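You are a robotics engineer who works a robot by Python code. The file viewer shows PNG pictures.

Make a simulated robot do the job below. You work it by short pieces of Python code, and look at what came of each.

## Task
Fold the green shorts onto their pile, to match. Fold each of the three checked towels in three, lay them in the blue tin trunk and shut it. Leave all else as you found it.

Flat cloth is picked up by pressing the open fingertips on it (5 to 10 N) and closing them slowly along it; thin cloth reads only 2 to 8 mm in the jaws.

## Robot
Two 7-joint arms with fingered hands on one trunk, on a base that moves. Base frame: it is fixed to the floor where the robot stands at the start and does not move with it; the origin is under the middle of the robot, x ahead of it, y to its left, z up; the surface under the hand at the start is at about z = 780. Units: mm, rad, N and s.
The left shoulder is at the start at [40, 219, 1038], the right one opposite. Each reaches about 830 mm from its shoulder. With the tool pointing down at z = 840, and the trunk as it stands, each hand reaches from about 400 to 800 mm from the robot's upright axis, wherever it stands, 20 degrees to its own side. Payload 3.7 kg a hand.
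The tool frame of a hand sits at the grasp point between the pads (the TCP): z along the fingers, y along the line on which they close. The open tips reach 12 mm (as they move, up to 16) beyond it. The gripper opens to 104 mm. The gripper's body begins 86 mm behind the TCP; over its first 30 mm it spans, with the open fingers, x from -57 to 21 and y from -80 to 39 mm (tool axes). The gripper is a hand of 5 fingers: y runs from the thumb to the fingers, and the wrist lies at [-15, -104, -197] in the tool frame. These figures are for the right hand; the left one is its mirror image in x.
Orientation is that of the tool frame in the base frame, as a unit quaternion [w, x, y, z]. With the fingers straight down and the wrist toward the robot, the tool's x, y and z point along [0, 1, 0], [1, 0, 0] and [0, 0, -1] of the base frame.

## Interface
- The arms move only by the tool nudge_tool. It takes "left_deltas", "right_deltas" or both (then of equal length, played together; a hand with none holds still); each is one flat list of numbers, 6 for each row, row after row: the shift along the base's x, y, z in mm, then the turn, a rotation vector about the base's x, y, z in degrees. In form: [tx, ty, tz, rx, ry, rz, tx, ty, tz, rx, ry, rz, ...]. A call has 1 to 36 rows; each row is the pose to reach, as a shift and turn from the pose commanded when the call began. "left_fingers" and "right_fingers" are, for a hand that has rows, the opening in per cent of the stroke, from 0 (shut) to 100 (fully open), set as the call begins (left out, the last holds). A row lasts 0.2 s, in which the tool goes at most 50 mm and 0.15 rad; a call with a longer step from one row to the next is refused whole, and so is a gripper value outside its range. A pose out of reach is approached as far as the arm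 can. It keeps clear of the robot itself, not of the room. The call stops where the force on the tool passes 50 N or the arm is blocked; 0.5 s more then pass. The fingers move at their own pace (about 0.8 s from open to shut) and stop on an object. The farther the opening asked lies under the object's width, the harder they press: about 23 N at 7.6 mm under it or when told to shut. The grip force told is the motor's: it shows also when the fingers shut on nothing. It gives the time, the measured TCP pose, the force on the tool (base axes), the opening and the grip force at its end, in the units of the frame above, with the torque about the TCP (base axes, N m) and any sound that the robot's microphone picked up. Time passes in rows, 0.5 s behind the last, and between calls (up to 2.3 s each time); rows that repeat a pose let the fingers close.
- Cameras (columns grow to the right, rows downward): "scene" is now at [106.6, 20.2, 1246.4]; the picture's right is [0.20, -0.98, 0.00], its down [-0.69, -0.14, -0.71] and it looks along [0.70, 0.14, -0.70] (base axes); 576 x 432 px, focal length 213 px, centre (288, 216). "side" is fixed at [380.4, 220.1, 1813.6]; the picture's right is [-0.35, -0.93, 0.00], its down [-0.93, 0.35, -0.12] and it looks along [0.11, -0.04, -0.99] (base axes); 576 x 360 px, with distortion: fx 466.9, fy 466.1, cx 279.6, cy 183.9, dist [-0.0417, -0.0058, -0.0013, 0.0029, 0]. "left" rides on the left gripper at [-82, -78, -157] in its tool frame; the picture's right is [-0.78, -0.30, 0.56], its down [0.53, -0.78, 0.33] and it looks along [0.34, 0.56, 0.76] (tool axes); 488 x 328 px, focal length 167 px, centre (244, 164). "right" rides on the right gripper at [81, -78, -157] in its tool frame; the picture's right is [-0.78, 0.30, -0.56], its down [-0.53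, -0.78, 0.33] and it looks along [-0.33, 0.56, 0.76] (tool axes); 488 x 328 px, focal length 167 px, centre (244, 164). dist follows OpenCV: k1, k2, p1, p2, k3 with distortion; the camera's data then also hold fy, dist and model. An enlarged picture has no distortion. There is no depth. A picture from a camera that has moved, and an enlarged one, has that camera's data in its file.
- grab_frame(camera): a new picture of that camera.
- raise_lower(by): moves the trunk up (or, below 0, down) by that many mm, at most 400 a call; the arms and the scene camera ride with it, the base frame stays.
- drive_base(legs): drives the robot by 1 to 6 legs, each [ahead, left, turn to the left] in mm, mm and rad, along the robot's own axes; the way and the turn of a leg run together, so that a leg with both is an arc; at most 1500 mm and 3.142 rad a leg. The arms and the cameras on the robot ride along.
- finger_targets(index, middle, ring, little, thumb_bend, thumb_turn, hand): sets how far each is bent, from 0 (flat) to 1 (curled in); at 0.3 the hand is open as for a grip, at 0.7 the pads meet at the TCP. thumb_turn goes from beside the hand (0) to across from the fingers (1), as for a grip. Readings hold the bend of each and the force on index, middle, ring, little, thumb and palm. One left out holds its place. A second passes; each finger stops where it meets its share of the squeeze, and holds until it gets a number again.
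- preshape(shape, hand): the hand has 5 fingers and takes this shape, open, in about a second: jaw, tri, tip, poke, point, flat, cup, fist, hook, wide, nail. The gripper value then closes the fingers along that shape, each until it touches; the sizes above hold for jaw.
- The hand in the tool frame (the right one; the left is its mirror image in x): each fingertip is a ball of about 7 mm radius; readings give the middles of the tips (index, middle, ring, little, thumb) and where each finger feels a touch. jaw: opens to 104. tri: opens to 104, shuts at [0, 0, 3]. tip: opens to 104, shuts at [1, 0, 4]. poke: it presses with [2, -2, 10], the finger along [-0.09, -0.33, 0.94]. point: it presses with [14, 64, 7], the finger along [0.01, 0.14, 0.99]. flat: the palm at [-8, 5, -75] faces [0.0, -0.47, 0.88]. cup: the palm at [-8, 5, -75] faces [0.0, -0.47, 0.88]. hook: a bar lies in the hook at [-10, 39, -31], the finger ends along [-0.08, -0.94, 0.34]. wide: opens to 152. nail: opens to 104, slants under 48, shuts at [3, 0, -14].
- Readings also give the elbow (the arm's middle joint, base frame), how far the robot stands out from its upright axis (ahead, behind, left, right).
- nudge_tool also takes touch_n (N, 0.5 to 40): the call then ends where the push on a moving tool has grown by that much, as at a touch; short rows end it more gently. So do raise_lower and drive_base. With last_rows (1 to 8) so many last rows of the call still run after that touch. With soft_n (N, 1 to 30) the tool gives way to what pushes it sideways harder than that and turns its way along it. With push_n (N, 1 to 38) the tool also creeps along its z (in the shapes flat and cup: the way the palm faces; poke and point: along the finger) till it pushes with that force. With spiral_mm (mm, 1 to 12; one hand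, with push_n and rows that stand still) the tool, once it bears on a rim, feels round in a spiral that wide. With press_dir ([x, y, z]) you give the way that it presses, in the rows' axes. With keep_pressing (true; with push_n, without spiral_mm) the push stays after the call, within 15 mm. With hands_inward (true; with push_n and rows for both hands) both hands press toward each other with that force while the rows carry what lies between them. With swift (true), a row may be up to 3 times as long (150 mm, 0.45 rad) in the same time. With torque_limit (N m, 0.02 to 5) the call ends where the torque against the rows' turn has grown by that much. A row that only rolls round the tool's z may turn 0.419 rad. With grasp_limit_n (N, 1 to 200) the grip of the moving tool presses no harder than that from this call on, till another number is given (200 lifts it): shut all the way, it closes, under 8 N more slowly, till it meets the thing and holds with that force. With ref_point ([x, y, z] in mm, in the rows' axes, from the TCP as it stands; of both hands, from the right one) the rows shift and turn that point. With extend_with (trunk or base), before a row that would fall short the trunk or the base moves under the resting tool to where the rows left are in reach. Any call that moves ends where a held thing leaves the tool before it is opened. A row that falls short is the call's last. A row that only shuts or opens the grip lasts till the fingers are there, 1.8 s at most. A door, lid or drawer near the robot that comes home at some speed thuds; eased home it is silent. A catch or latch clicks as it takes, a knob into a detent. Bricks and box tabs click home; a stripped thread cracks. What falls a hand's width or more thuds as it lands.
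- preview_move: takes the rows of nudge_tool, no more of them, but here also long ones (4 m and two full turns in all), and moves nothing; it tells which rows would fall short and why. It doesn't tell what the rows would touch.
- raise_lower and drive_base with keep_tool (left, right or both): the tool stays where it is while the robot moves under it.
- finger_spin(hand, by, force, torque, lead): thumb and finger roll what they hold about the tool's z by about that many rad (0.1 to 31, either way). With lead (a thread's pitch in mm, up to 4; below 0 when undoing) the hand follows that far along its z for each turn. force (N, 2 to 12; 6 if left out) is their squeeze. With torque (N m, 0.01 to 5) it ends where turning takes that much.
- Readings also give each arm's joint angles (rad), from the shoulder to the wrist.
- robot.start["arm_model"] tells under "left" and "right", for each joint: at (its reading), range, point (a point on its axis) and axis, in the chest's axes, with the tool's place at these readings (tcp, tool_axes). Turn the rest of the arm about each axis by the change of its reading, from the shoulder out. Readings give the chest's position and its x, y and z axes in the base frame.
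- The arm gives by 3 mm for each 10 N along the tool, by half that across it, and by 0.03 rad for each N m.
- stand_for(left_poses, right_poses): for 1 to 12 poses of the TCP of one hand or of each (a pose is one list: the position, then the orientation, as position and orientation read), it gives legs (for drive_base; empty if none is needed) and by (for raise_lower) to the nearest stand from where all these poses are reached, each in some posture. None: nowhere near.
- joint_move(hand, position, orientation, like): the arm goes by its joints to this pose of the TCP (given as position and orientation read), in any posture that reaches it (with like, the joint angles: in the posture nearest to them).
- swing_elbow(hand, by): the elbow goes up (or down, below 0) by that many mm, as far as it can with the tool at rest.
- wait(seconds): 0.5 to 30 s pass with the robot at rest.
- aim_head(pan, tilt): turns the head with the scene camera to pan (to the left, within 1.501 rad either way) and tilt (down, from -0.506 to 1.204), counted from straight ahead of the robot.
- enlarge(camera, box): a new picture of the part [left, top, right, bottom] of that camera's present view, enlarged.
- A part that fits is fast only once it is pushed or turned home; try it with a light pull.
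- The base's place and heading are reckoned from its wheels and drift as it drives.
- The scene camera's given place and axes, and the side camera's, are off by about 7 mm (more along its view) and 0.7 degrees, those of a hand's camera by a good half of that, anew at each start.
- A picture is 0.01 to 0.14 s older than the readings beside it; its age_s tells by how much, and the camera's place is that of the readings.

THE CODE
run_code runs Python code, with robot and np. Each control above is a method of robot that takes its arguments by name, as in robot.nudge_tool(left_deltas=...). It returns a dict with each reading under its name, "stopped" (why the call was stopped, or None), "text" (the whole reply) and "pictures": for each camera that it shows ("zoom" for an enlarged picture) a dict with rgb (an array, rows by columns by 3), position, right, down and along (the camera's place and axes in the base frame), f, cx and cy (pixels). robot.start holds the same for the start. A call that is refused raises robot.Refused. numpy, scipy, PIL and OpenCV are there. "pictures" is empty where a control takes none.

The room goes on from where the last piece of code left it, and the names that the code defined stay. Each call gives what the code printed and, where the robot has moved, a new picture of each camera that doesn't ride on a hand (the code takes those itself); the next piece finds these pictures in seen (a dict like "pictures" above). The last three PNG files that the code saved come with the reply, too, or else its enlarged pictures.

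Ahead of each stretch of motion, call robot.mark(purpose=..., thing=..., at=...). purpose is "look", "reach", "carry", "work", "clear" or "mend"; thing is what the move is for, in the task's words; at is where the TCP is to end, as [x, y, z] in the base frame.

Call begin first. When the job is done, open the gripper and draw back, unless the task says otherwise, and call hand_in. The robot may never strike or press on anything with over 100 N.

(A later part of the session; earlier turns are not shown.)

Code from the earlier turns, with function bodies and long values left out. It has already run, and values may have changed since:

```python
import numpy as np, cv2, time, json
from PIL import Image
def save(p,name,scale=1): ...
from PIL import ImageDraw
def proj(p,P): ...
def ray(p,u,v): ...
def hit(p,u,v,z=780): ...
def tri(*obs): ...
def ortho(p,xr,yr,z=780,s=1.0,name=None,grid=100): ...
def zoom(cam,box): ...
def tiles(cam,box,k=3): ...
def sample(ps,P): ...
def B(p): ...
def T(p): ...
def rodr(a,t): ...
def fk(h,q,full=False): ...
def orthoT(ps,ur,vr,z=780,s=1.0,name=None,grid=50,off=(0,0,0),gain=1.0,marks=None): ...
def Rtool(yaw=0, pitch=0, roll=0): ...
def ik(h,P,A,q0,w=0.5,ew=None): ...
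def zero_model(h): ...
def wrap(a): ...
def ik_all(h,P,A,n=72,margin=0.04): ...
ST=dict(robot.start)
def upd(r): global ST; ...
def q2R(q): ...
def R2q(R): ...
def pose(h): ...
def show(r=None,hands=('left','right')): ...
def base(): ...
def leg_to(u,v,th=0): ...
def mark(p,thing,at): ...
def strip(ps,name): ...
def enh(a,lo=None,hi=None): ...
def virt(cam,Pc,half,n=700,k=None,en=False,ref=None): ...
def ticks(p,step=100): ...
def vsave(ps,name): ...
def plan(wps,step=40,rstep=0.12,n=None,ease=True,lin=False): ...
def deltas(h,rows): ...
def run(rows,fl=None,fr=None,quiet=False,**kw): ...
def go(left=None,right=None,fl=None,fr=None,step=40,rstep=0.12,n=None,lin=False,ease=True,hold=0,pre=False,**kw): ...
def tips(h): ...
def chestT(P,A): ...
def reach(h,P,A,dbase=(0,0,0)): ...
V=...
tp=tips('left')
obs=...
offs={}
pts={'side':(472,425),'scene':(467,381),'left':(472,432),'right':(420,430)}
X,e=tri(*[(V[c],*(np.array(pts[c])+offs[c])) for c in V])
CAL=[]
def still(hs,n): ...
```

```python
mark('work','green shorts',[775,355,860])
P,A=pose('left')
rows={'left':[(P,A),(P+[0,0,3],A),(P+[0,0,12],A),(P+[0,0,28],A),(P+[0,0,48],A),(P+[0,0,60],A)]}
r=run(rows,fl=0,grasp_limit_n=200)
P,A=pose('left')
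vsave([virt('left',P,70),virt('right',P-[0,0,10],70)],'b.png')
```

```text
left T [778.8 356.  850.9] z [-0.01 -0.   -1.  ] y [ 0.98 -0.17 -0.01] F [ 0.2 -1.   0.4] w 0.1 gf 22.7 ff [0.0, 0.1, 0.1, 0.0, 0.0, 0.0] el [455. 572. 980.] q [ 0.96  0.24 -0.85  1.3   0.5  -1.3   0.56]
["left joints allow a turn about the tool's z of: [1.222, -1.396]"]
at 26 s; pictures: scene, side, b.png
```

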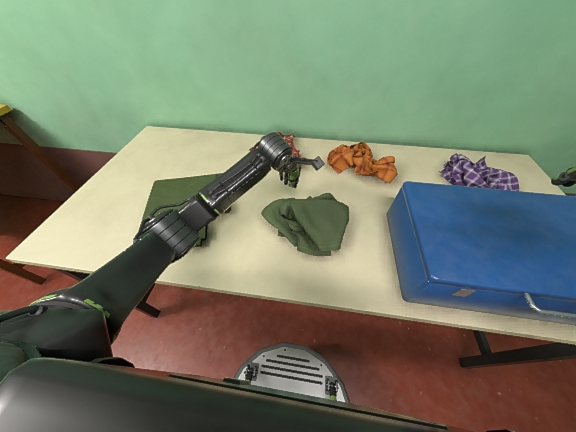

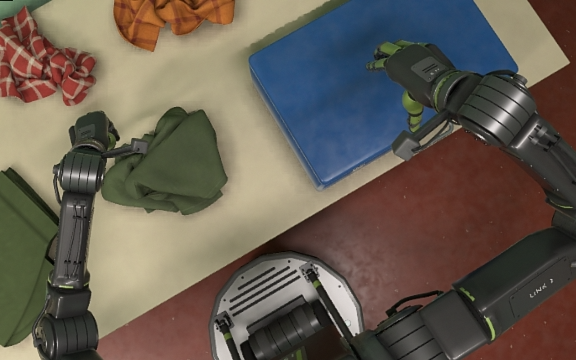

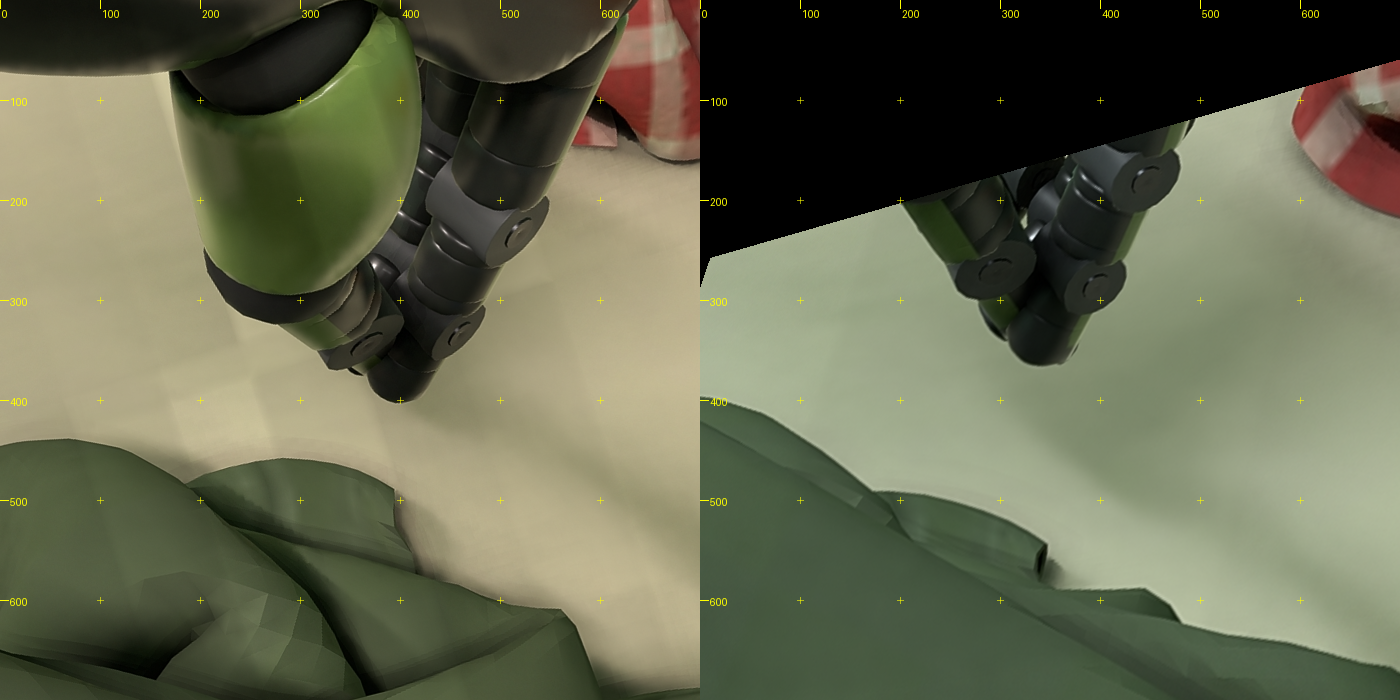

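```python
c=[755,355,800]
V={k:virt(k,c,70,en=True) for k in ('side','scene','left','right')}
vsave([V['side'],V['scene']],'a.png');vsave([V['left'],V['right']],'b.png')
```

```text
at 26 s; pictures: a.png, b.png
```

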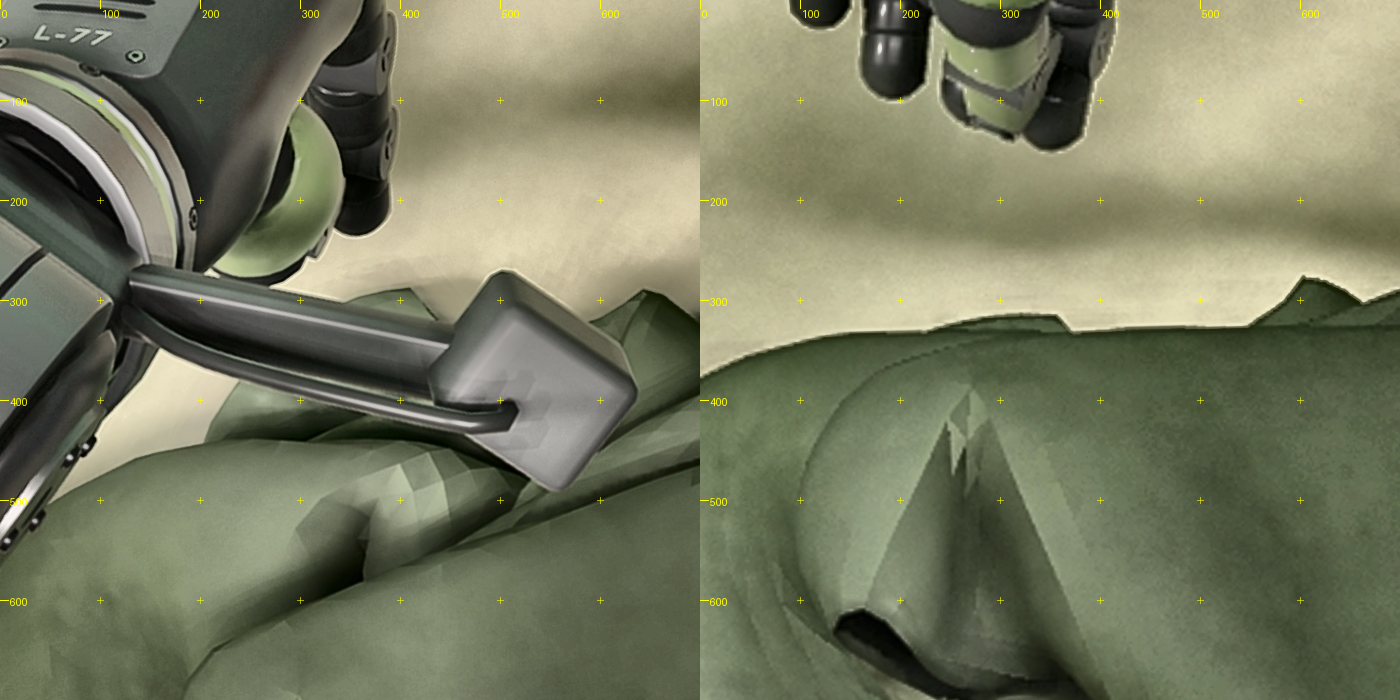

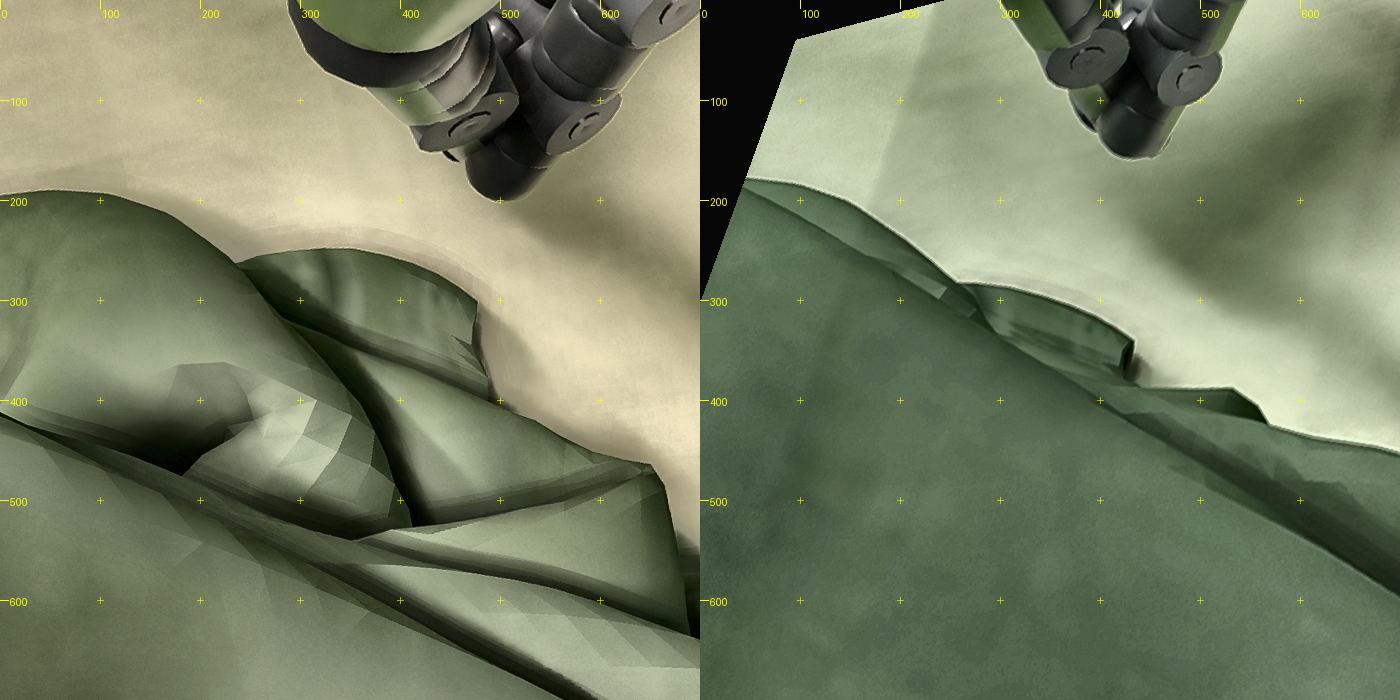

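```python
mark('mend','green shorts',[752,366,793])
A=Rtool(-52)
r=go(left=[([762,366,862],Rtool(-32)),([753,367,845],A),([752,366,800],A)],fl=47,step=25)
r=run(still(['left'],4),push_n=8)
print(tips('left').round(1))
c=[755,360,795]
vsave([virt('left',c,70),virt('right',c,70)],'b.png')
```

```text
left T [751.3 365.1 803.3] z [ 0.  0. -1.] y [ 0.62 -0.79  0.  ] F [ 0.4 -0.8  4.7] w 47.7 gf 0.1 ff [0.0, 0.0, 0.0, 0.0, 0.0, 0.1] el [442. 600. 975.] q [ 0.92  0.33 -0.83  1.18  1.04 -1.1  -0.39]
["left joints allow a turn about the tool's z of: [0.698, -2.269]"]
left T [753.  364.9 801.3] z [ 0.  0. -1.] y [ 0.62 -0.79 -0.  ] F [ 0.7 -0.1  7.4] w 48.9 gf 0.0 ff [0.0, 0.0, 0.1, 0.1, 0.0, 0.1] el [442. 600. 976.] q [ 0.92  0.32 -0.83  1.17  1.04 -1.1  -0.39]
["left joints allow a turn about the tool's z of: [0.698, -2.269]"]
[[768.2 337.1 796.7]
 [781.1 347.1 797.4]
 [794.9 357.3 799.9]
 [807.1 364.7 813.3]
 [732.2 390.4 798.1]]
at 29 s; pictures: scene, side, b.png
```

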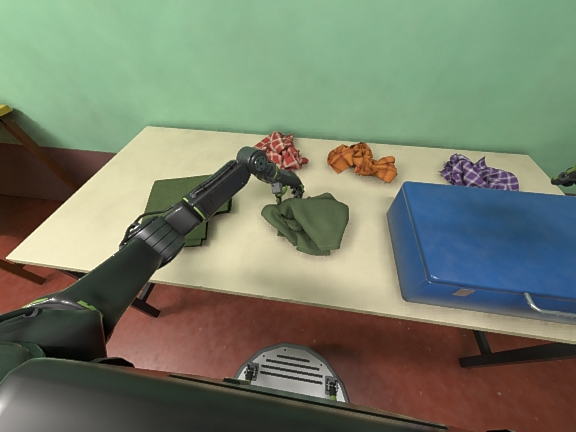

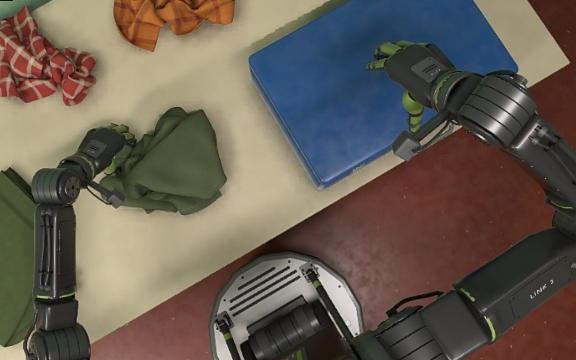

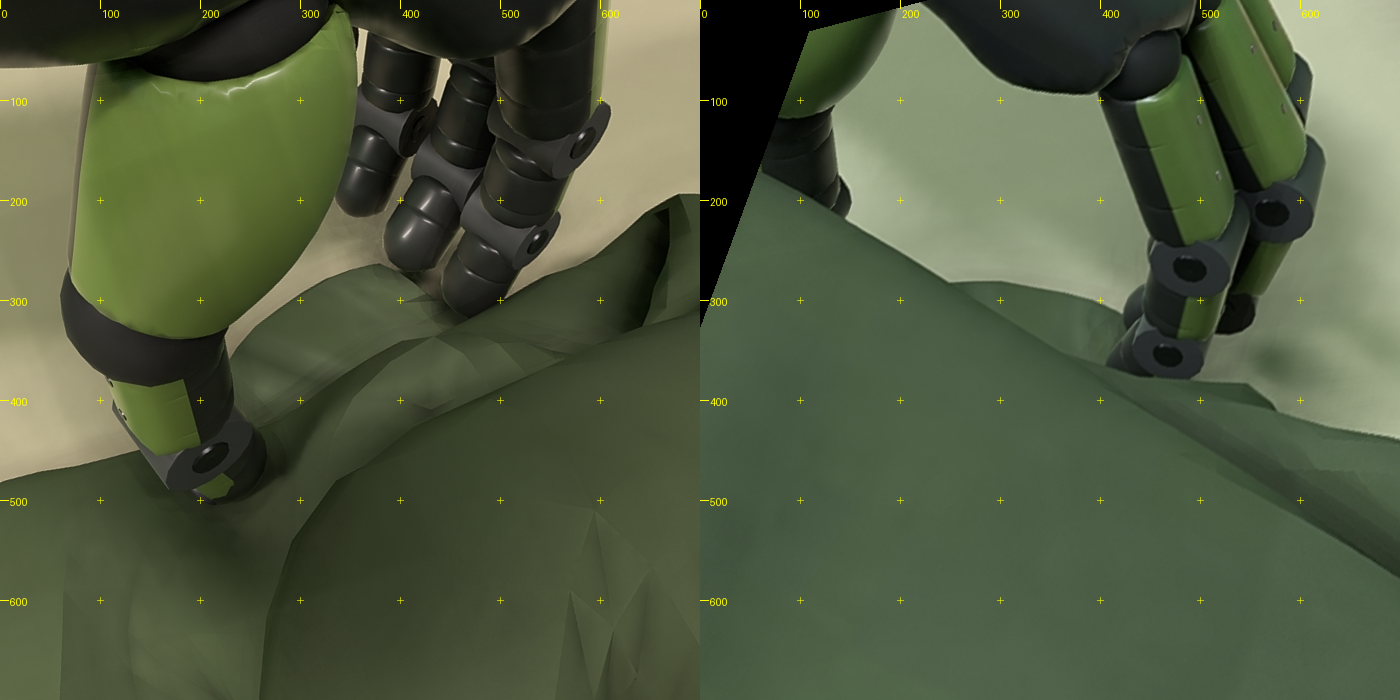

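```python
P,A=pose('left');A2=Rtool(-52,-6)
r=run({'left':[(P-[0,0,3.5],A2)]*4},push_n=9); print(tips('left').round(1))
r=run(still(['left'],5),fl=0,push_n=9,grasp_limit_n=7.5); print(tips('left').round(1))
vsave([virt('left',c,70),virt('right',c,70)],'b.png')
```

```text
left T [752.1 365.7 797.1] z [-0.07  0.08 -0.99] y [ 0.61 -0.78 -0.11] F [-0.6 -0.2  7. ] w 49.5 gf 0.1 ff [0.0, 0.0, 0.1, 0.1, 0.0, 0.1] el [458. 582. 986.] q [ 0.98  0.27 -0.87  1.07  1.03 -1.18 -0.39]
["left joints allow a turn about the tool's z of: [0.524, -2.094]"]
[[766.7 338.3 789.1]
 [779.8 348.2 789.8]
 [793.7 358.1 792.1]
 [806.9 364.4 805.1]
 [731.3 391.4 797.5]]
left T [753.  366.2 797.4] z [-0.07  0.08 -0.99] y [ 0.61 -0.78 -0.11] F [ 1.  -0.1  9.1] w 25.7 gf 0.0 ff [0.1, 0.0, 0.0, 0.0, 0.0, 0.0] el [457. 583. 985.] q [ 0.97  0.27 -0.87  1.07  1.03 -1.18 -0.39]
["left joints allow a turn about the tool's z of: [0.698, -2.094]"]
[[755.1 354.1 792.9]
 [768.4 363.7 791.8]
 [780.1 377.7 797.4]
 [795.9 381.3 807.7]
 [734.5 392.  797.5]]
at 34 s; pictures: scene, side, b.png
```

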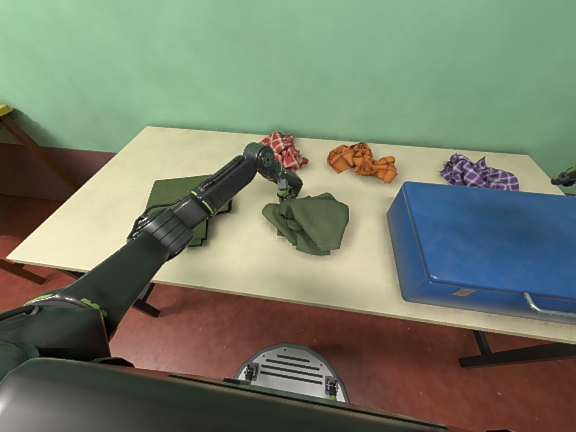

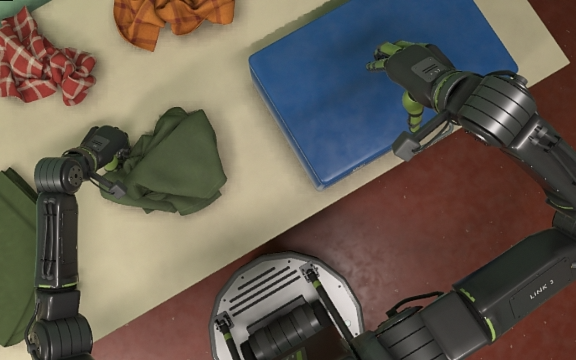

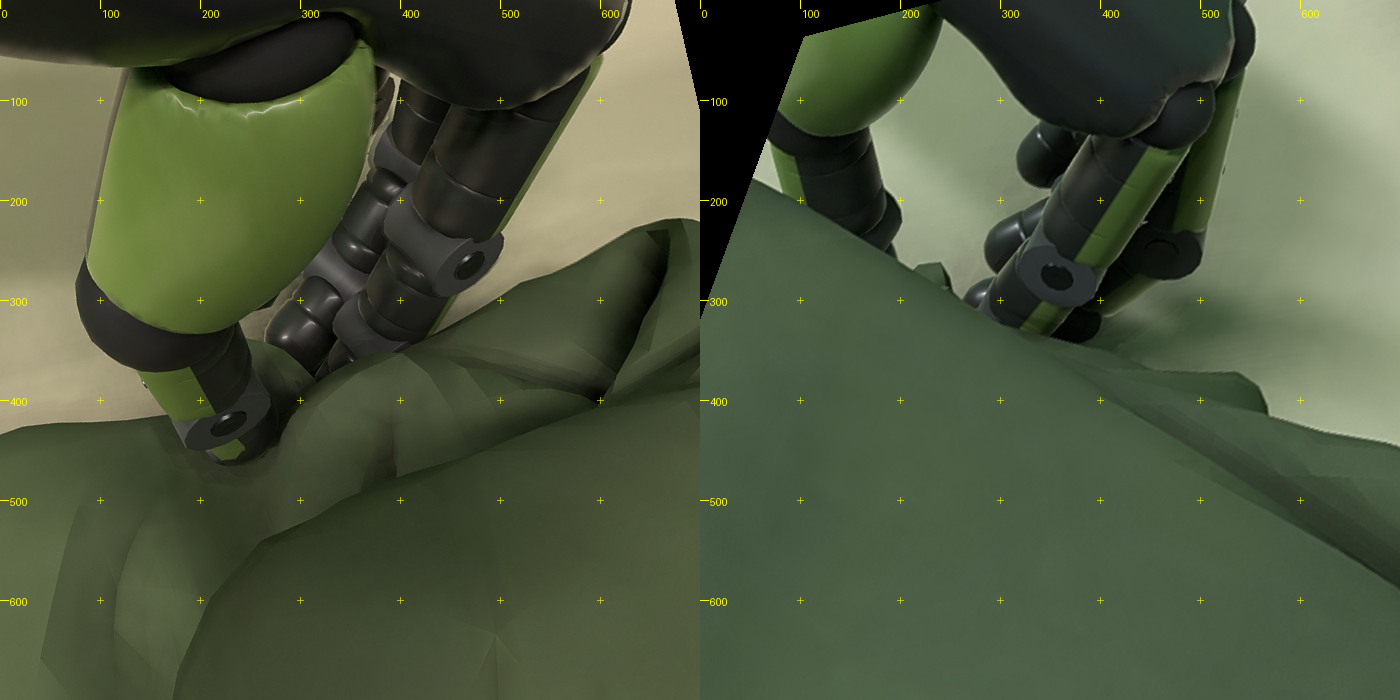

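```python
r=run(still(['left'],4),fl=0,push_n=6,grasp_limit_n=200); print(tips('left').round(1),ST['left_bend'])
vsave([virt('left',c,70),virt('right',c,70)],'b.png')
```

```text
left T [752.3 365.5 796.8] z [-0.07  0.08 -0.99] y [ 0.61 -0.79 -0.11] F [0.4 1.  6.2] w 0.0 gf 22.9 ff [0.1, 0.0, 0.0, 0.0, 0.0, 0.0] el [457. 583. 985.] q [ 0.97  0.28 -0.87  1.08  1.03 -1.18 -0.39]
["left joints allow a turn about the tool's z of: [0.524, -2.094]"]
[[746.  363.9 793.9]
 [760.7 373.8 793.9]
 [775.5 382.6 796.7]
 [787.5 390.1 809. ]
 [743.9 379.  796.5]] [0.72, 0.72, 0.72, 0.72, 0.62, 1.0]
at 35 s; pictures: scene, side, b.png
```

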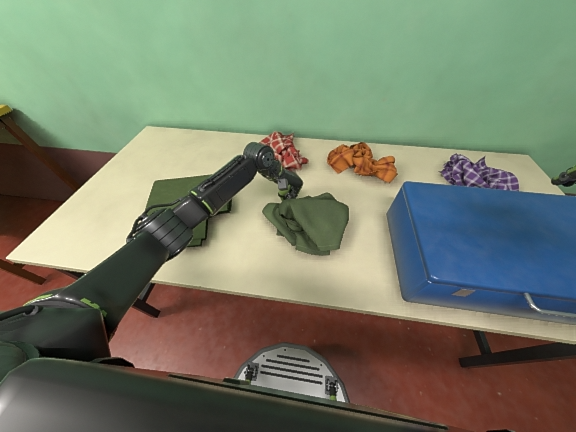

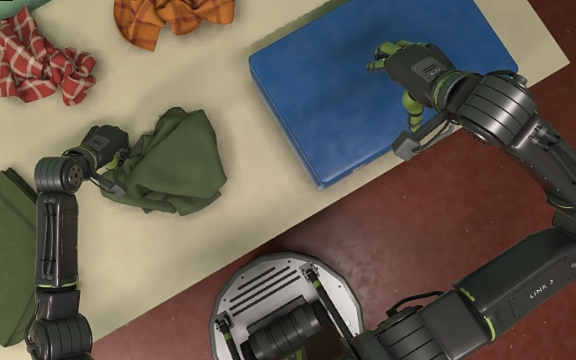

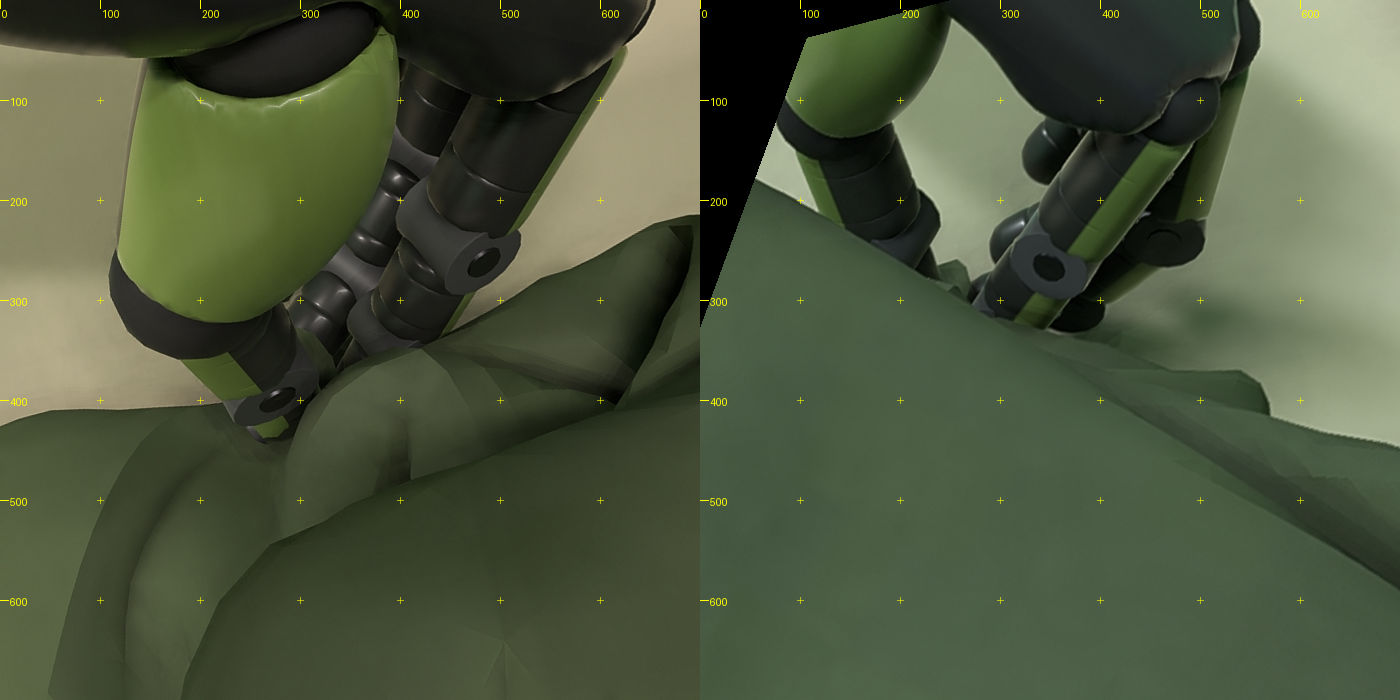

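```python
mark('work','green shorts',[770,365,870])
P,A=pose('left')
r=go(left=[(P+[12,0,70],A)],step=18)
P,A=pose('left');print(tips('left').round(1),ST['left_bend'])
vsave([virt('left',P,70),virt('right',P-[0,0,10],70)],'b.png')
```

```text
left T [763.2 366.  865.1] z [-0.07  0.08 -0.99] y [ 0.61 -0.78 -0.1 ] F [-0.1  0.1 -1.2] w 0.0 gf 23.0 ff [0.0, 0.0, 0.0, 0.0, 0.0, 0.0] el [ 471.  580. 1017.] q [ 1.08  0.27 -0.83  1.1   1.05 -1.3  -0.35]
["left joints allow a turn about the tool's z of: [0.698, -2.094]"]
[[757.  364.5 862.2]
 [771.5 374.4 861.1]
 [786.3 383.2 864.9]
 [798.3 390.8 877.3]
 [755.4 378.3 864.2]] [0.71, 0.72, 0.72, 0.72, 0.63, 1.0]
at 37 s; pictures: scene, side, b.png
```

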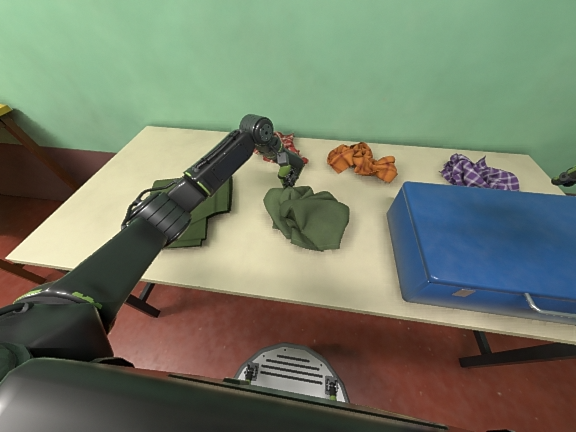

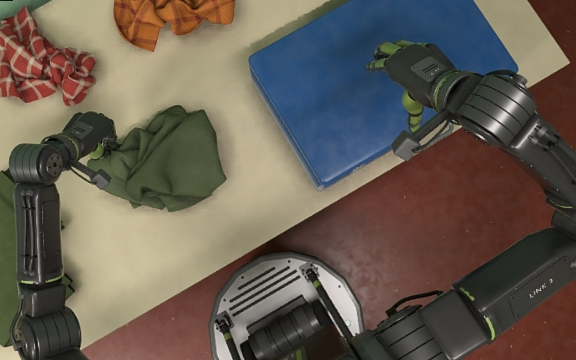

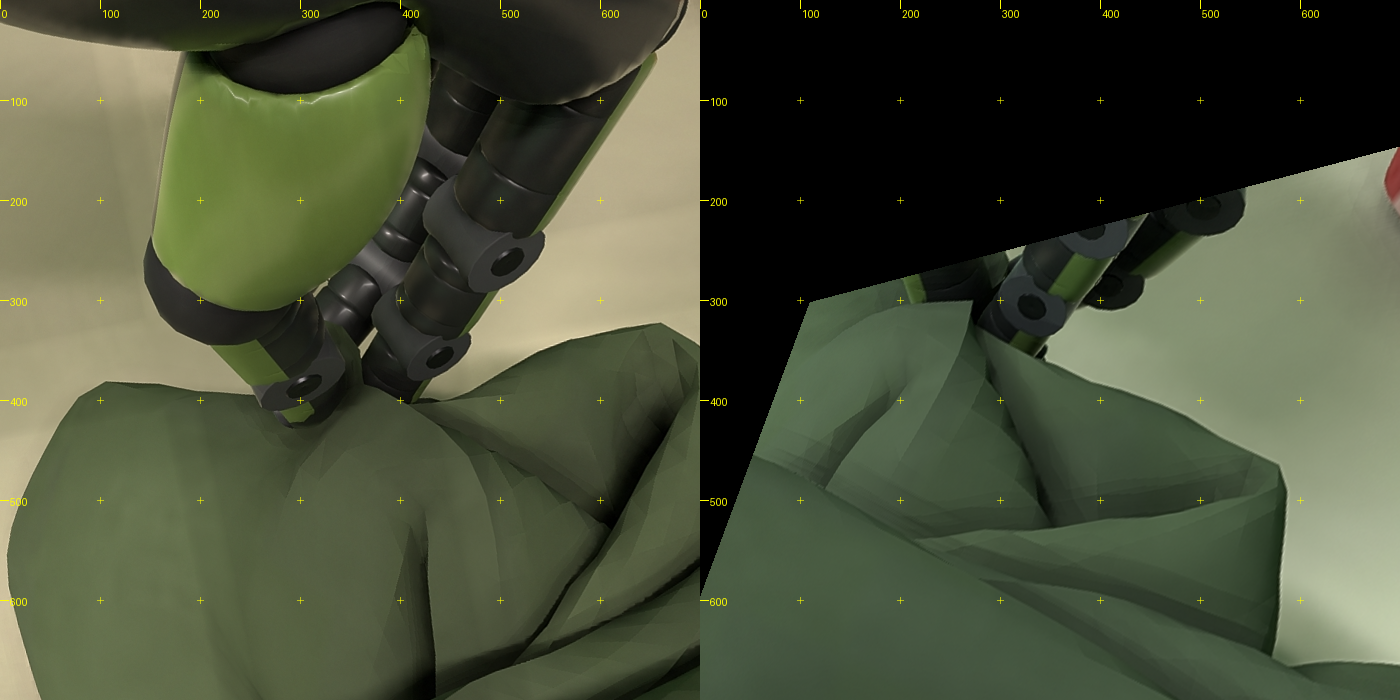

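```python
for p in (20,35,50): print(p,reach('left',[660,330,1330],Rtool(-50,p)))
wp=[([740,355,1020],Rtool(-52,5)),([660,330,1330],Rtool(-50,40))]
go(left=wp,pre=True)
mark('work','green shorts',wp[-1][0])
r=go(left=wp,step=35)
upd(robot.wait(seconds=0.5))
c=[660,330,1060]
V={k:virt(k,c,330) for k in ('side','scene','left','right')}
vsave([V['scene'],V['right']],'a.png');vsave([V['side'],V['left']],'b.png')
```

```text
20 (24, 1196, 1408)
35 (36, 1140, 1381)
50 (42, 1085, 1395)
14 rows: every row is in reach
left fingertips at the last pose, as now bent (base frame): [[592.0, 431.0, 1326.0], [605.0, 444.0, 1326.0], [614.0, 457.0, 1330.0], [618.0, 473.0, 1339.0], [589.0, 444.0, 1318.0]]
left T [ 659.3  328.4 1331.5] z [ 0.42 -0.5  -0.76] y [ 0.49 -0.59  0.65] F [-0.9  0.3 -1.3] w 0.0 gf 23.2 ff [0.1, 0.0, 0.0, 0.1, 0.0, 0.0] el [ 493.  612. 1149.] q [ 1.51  0.35 -0.41  1.69  1.19 -1.41  0.2 ]
["left joints allow a turn about the tool's z of: [1.745, -2.967]"]
at 46 s; pictures: scene, side, a.png, b.png
```

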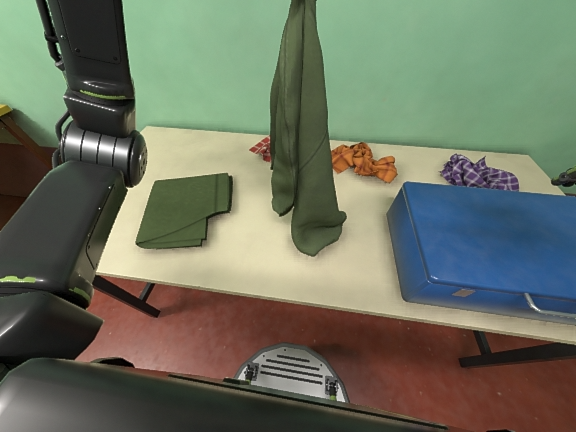

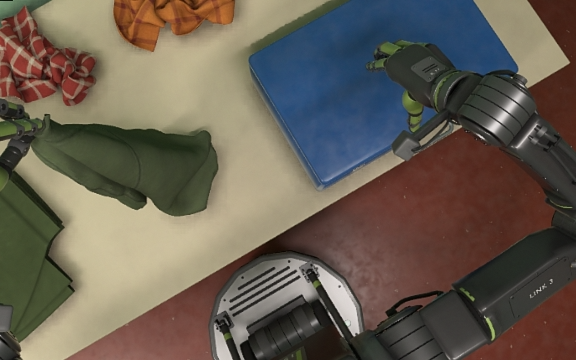

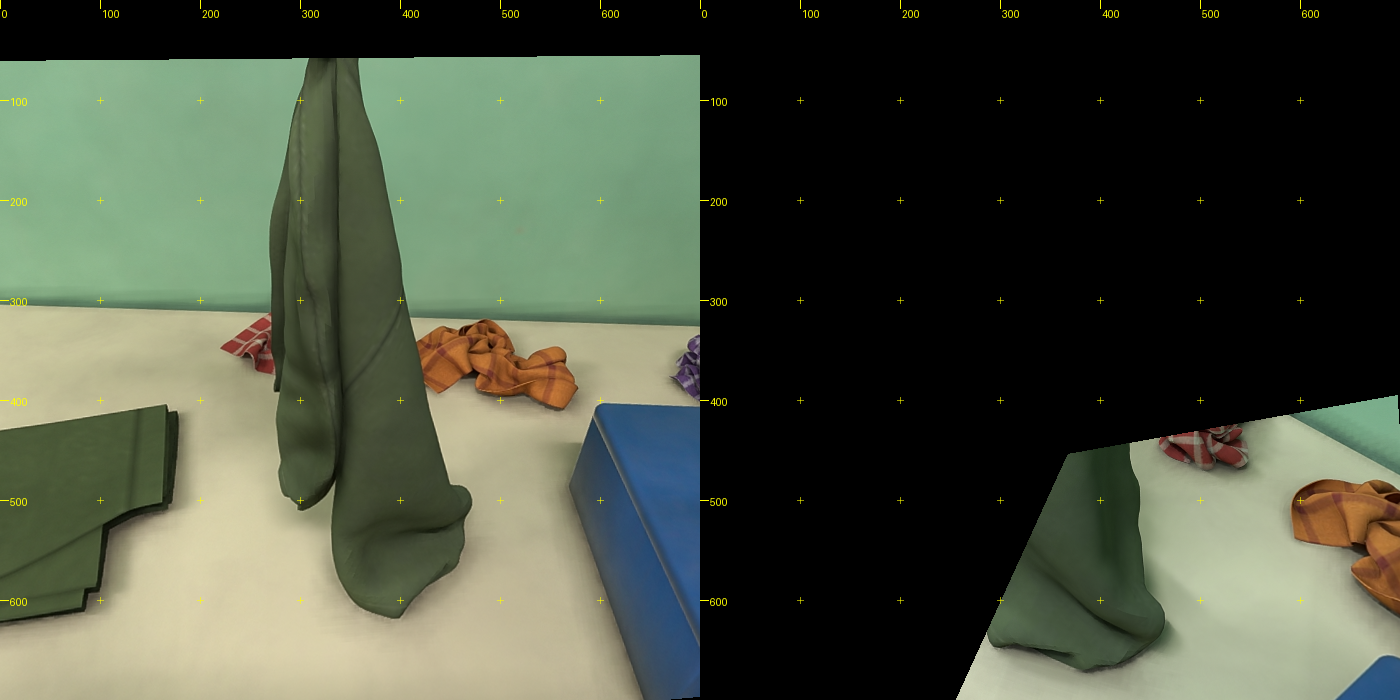

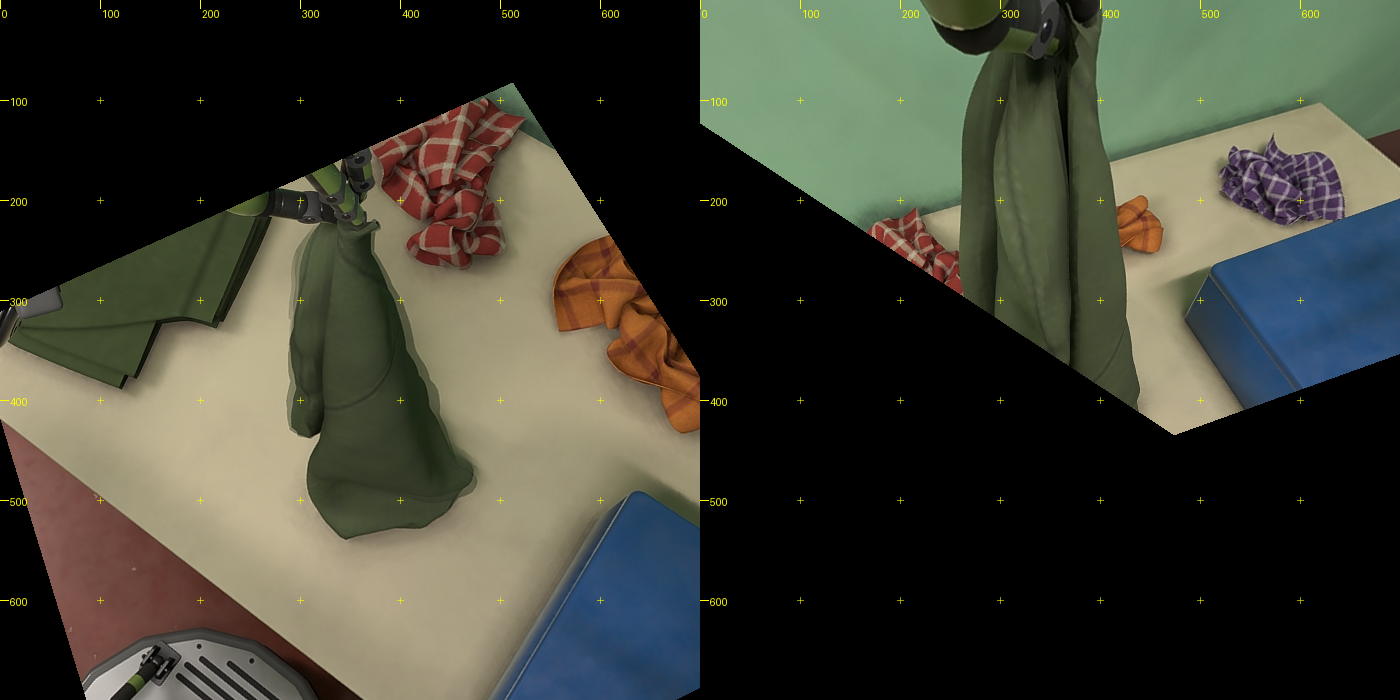

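```python
V1=virt('scene',[670,350,1000],140,en=True);V2=virt('side',[670,350,1050],140,en=True)
vsave([V1,V2],'a.png')
V3=virt('left',[660,330,1290],80,en=True);V4=virt('side',[660,330,1300],70,en=True)
vsave([V3,V4],'b.png')
V5=virt('scene',[670,340,1200],140,en=True);V6=virt('left',[670,350,1100],140,en=True)
vsave([V5,V6],'c.png')
```

```text
at 46 s; pictures: a.png, b.png, c.png
```

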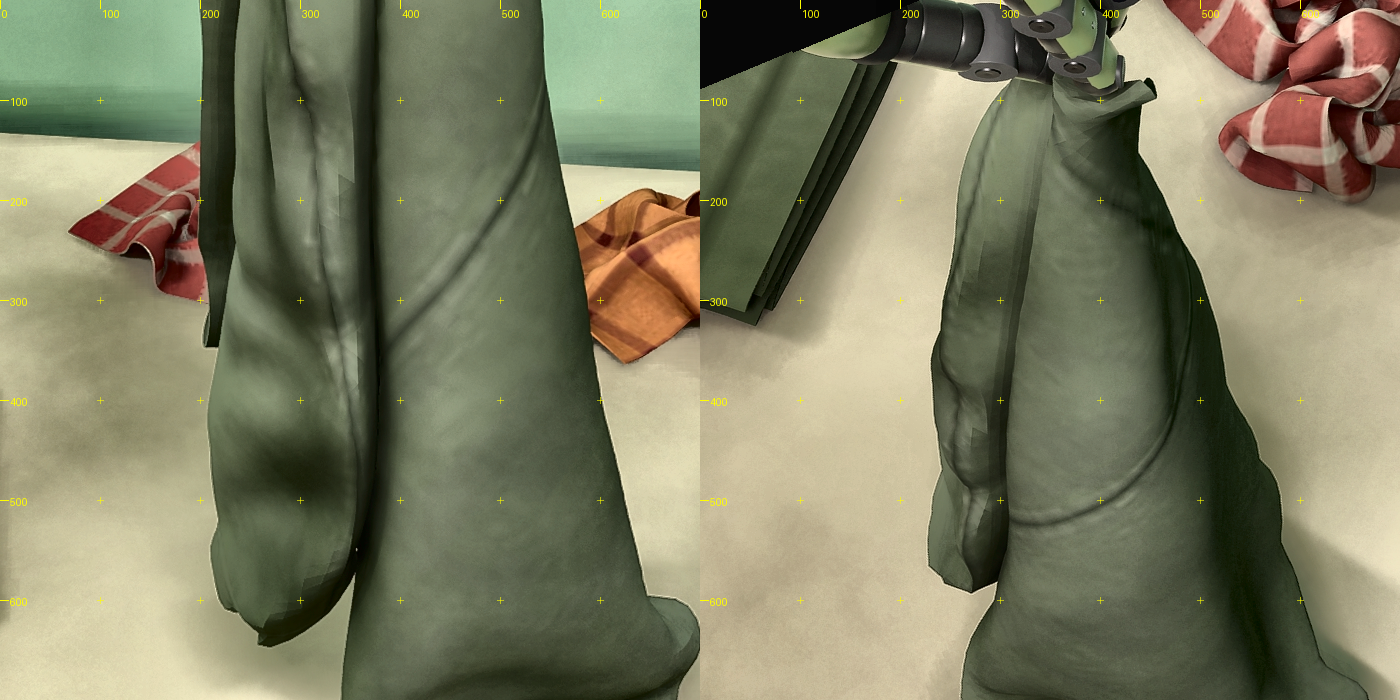

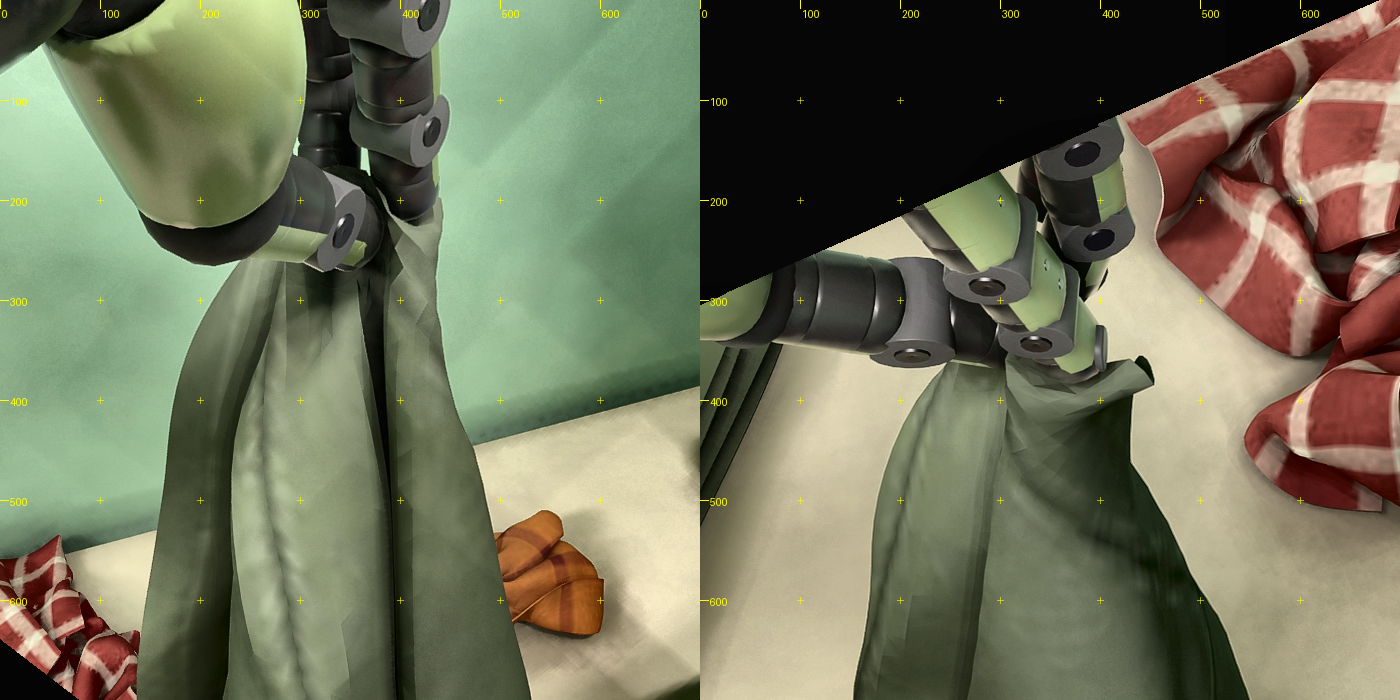

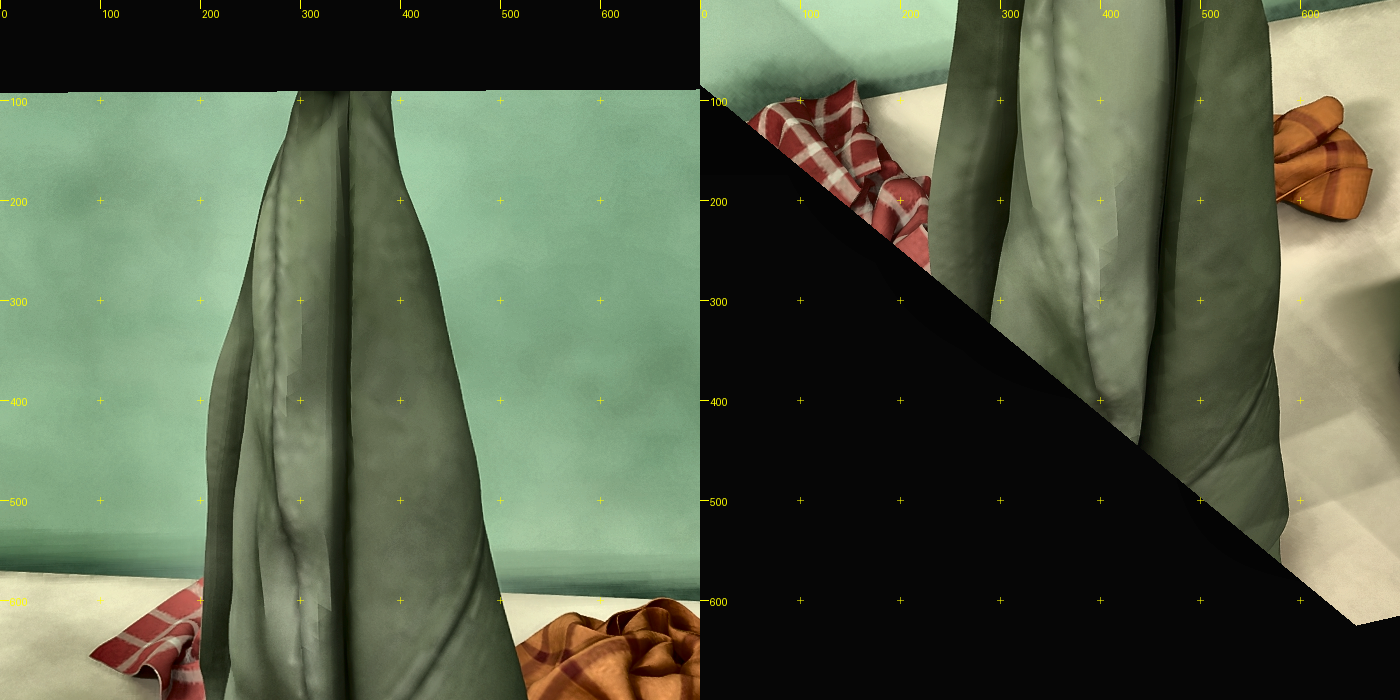

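```python
wl=[([615,380,1410],Rtool(-108,48))]; wr=[([600,110,1090],Rtool(10,0,80))]
print(reach('left',*wl[0]),reach('right',*wr[0]))
go(left=wl,right=wr,pre=True)
mark('reach','green shorts',wr[-1][0])
r=go(left=wl,right=wr,fr=55,rstep=0.1)
upd(robot.wait(seconds=1.0))
c=[620,380,1080]
V={k:virt(k,c,260,en=True) for k in ('side','scene','right')}
vsave([V['scene'],V['right']],'a.png');vsave([V['side']],'b.png')
```

```text
(21, 1256, 1356) (34, 891, 1344)
14 rows: every row is in reach
left fingertips at the last pose, as now bent (base frame): [[537.0, 479.0, 1406.0], [555.0, 475.0, 1405.0], [571.0, 475.0, 1409.0], [587.0, 481.0, 1417.0], [546.0, 486.0, 1398.0]]
right fingertips at the last pose, as now bent (base frame): [[626.0, 233.0, 1098.0], [628.0, 232.0, 1081.0], [630.0, 225.0, 1065.0], [635.0, 204.0, 1053.0], [516.0, 192.0, 1092.0]]
left T [ 615.9  381.3 1407.6] z [-0.21 -0.72 -0.66] y [-0.19 -0.63  0.75] F [ 1.7  0.5 -4.2] w 0.0 gf 22.7 ff [0.0, 0.0, 0.1, 0.0, 0.0, 0.0] el [ 473.  568. 1264.] q [ 1.96  0.19 -0.32  0.44  2.1  -1.87 -0.75]
right T [ 599.7  108.4 1092.5] z [-0.15  0.96 -0.24] y [ 0.99  0.15 -0.04] F [ 0.2 -0.  -0.3] w 56.6 gf 0.1 ff [0.1, 0.1, 0.0, 0.0, 0.0, 0.0] el [ 265. -234. 1151.] q [-1.18  1.76  1.14  1.95  2.88 -0.53  0.12]
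["left joints allow a turn about the tool's z of: [0.0, -2.443]", "right joints allow a turn about the tool's z of: [2.618, -2.269]"]
at 52 s; pictures: scene, side, a.png, b.png
```

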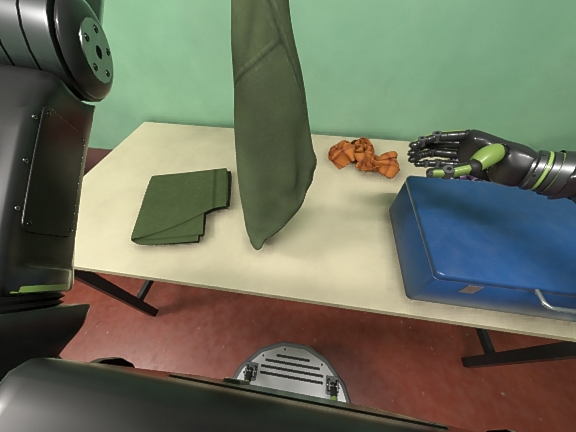

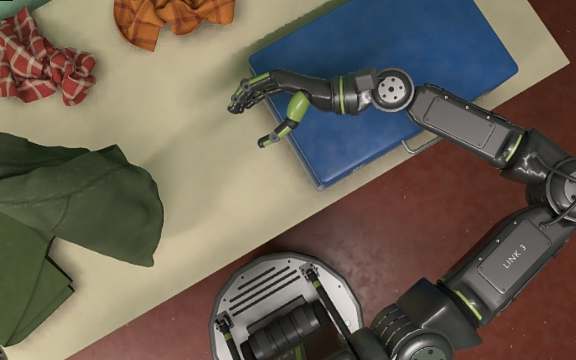

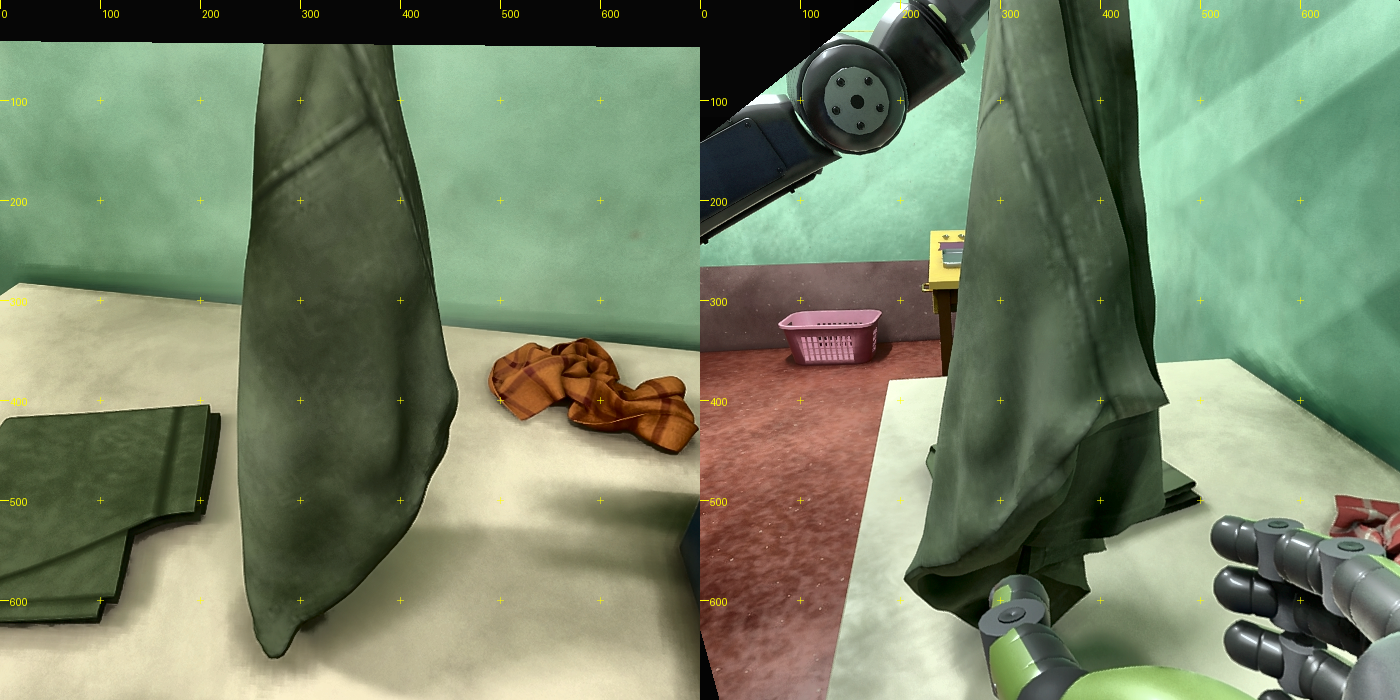

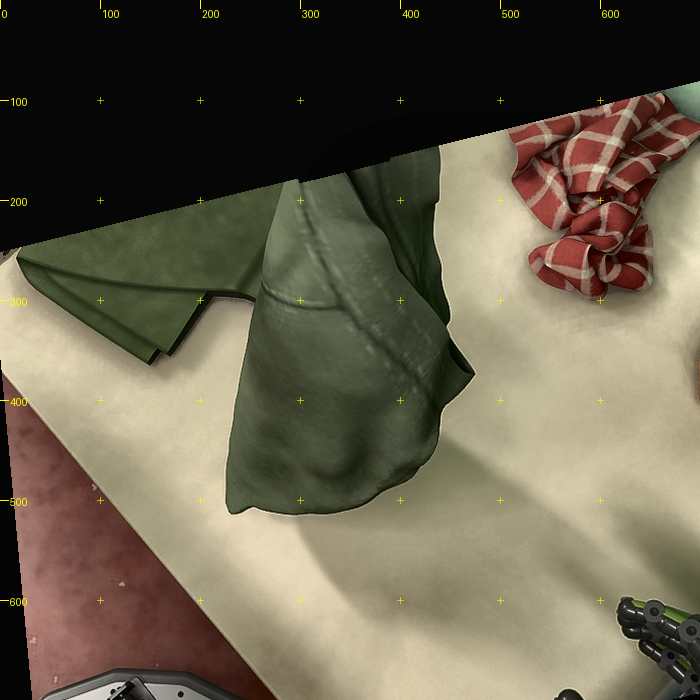

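```python
Bc,e=tri((V['right'],468,403),(V['side'],474,374));Bc=T(Bc);print(Bc,e)
W={k:virt(k,Bc+[-20,0,20],70,en=True) for k in ('side','right')}
vsave([W['side'],W['right']],'a.png')
tp=tips('right');cc=tp[[0,4]].mean(0)
F={k:virt(k,cc,60,n=500) for k in ('side','scene','right')}
def drawtips(p,tp):
    I=Image.fromarray(np.asarray(p['rgb']).astype(np.uint8));D=ImageDraw.Draw(I)
    for i,t in enumerate(tp):
        u,v=proj(p,B(t));r=7*p['f']/np.linalg.norm(B(t)-p['position']);D.ellipse([u-r,v-r,u+r,v+r],outline=(255,0,0));D.text((u,v),str(i),fill=(255,0,0))
    q=dict(p);q['rgb']=np.array(I);return q
vsave([drawtips(F[k],tp) for k in F],'b.png')
for k in F: print(k,[proj(F[k],B(t)).round().tolist() for t in tp])
print(ST['chest axes'],ST['chest position'])
```

```text
[ 683.2477114   307.46024925 1061.9       ] [2.4, 2.4]
side [[222.0, 106.0], [236.0, 129.0], [262.0, 137.0], [316.0, 142.0], [278.0, 396.0]]
scene [[158.0, 189.0], [176.0, 244.0], [197.0, 282.0], [241.0, 301.0], [351.0, 318.0]]
right [[371.0, 202.0], [371.0, 264.0], [386.0, 321.0], [416.0, 387.0], [111.0, 306.0]]
[[0.9863, 0.1649, -0.0022], [-0.1649, 0.9863, 0.0011], [0.0023, -0.0007, 1.0]] [103.1, 313.3, 1127.3]
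at 52 s; pictures: a.png, b.png
```

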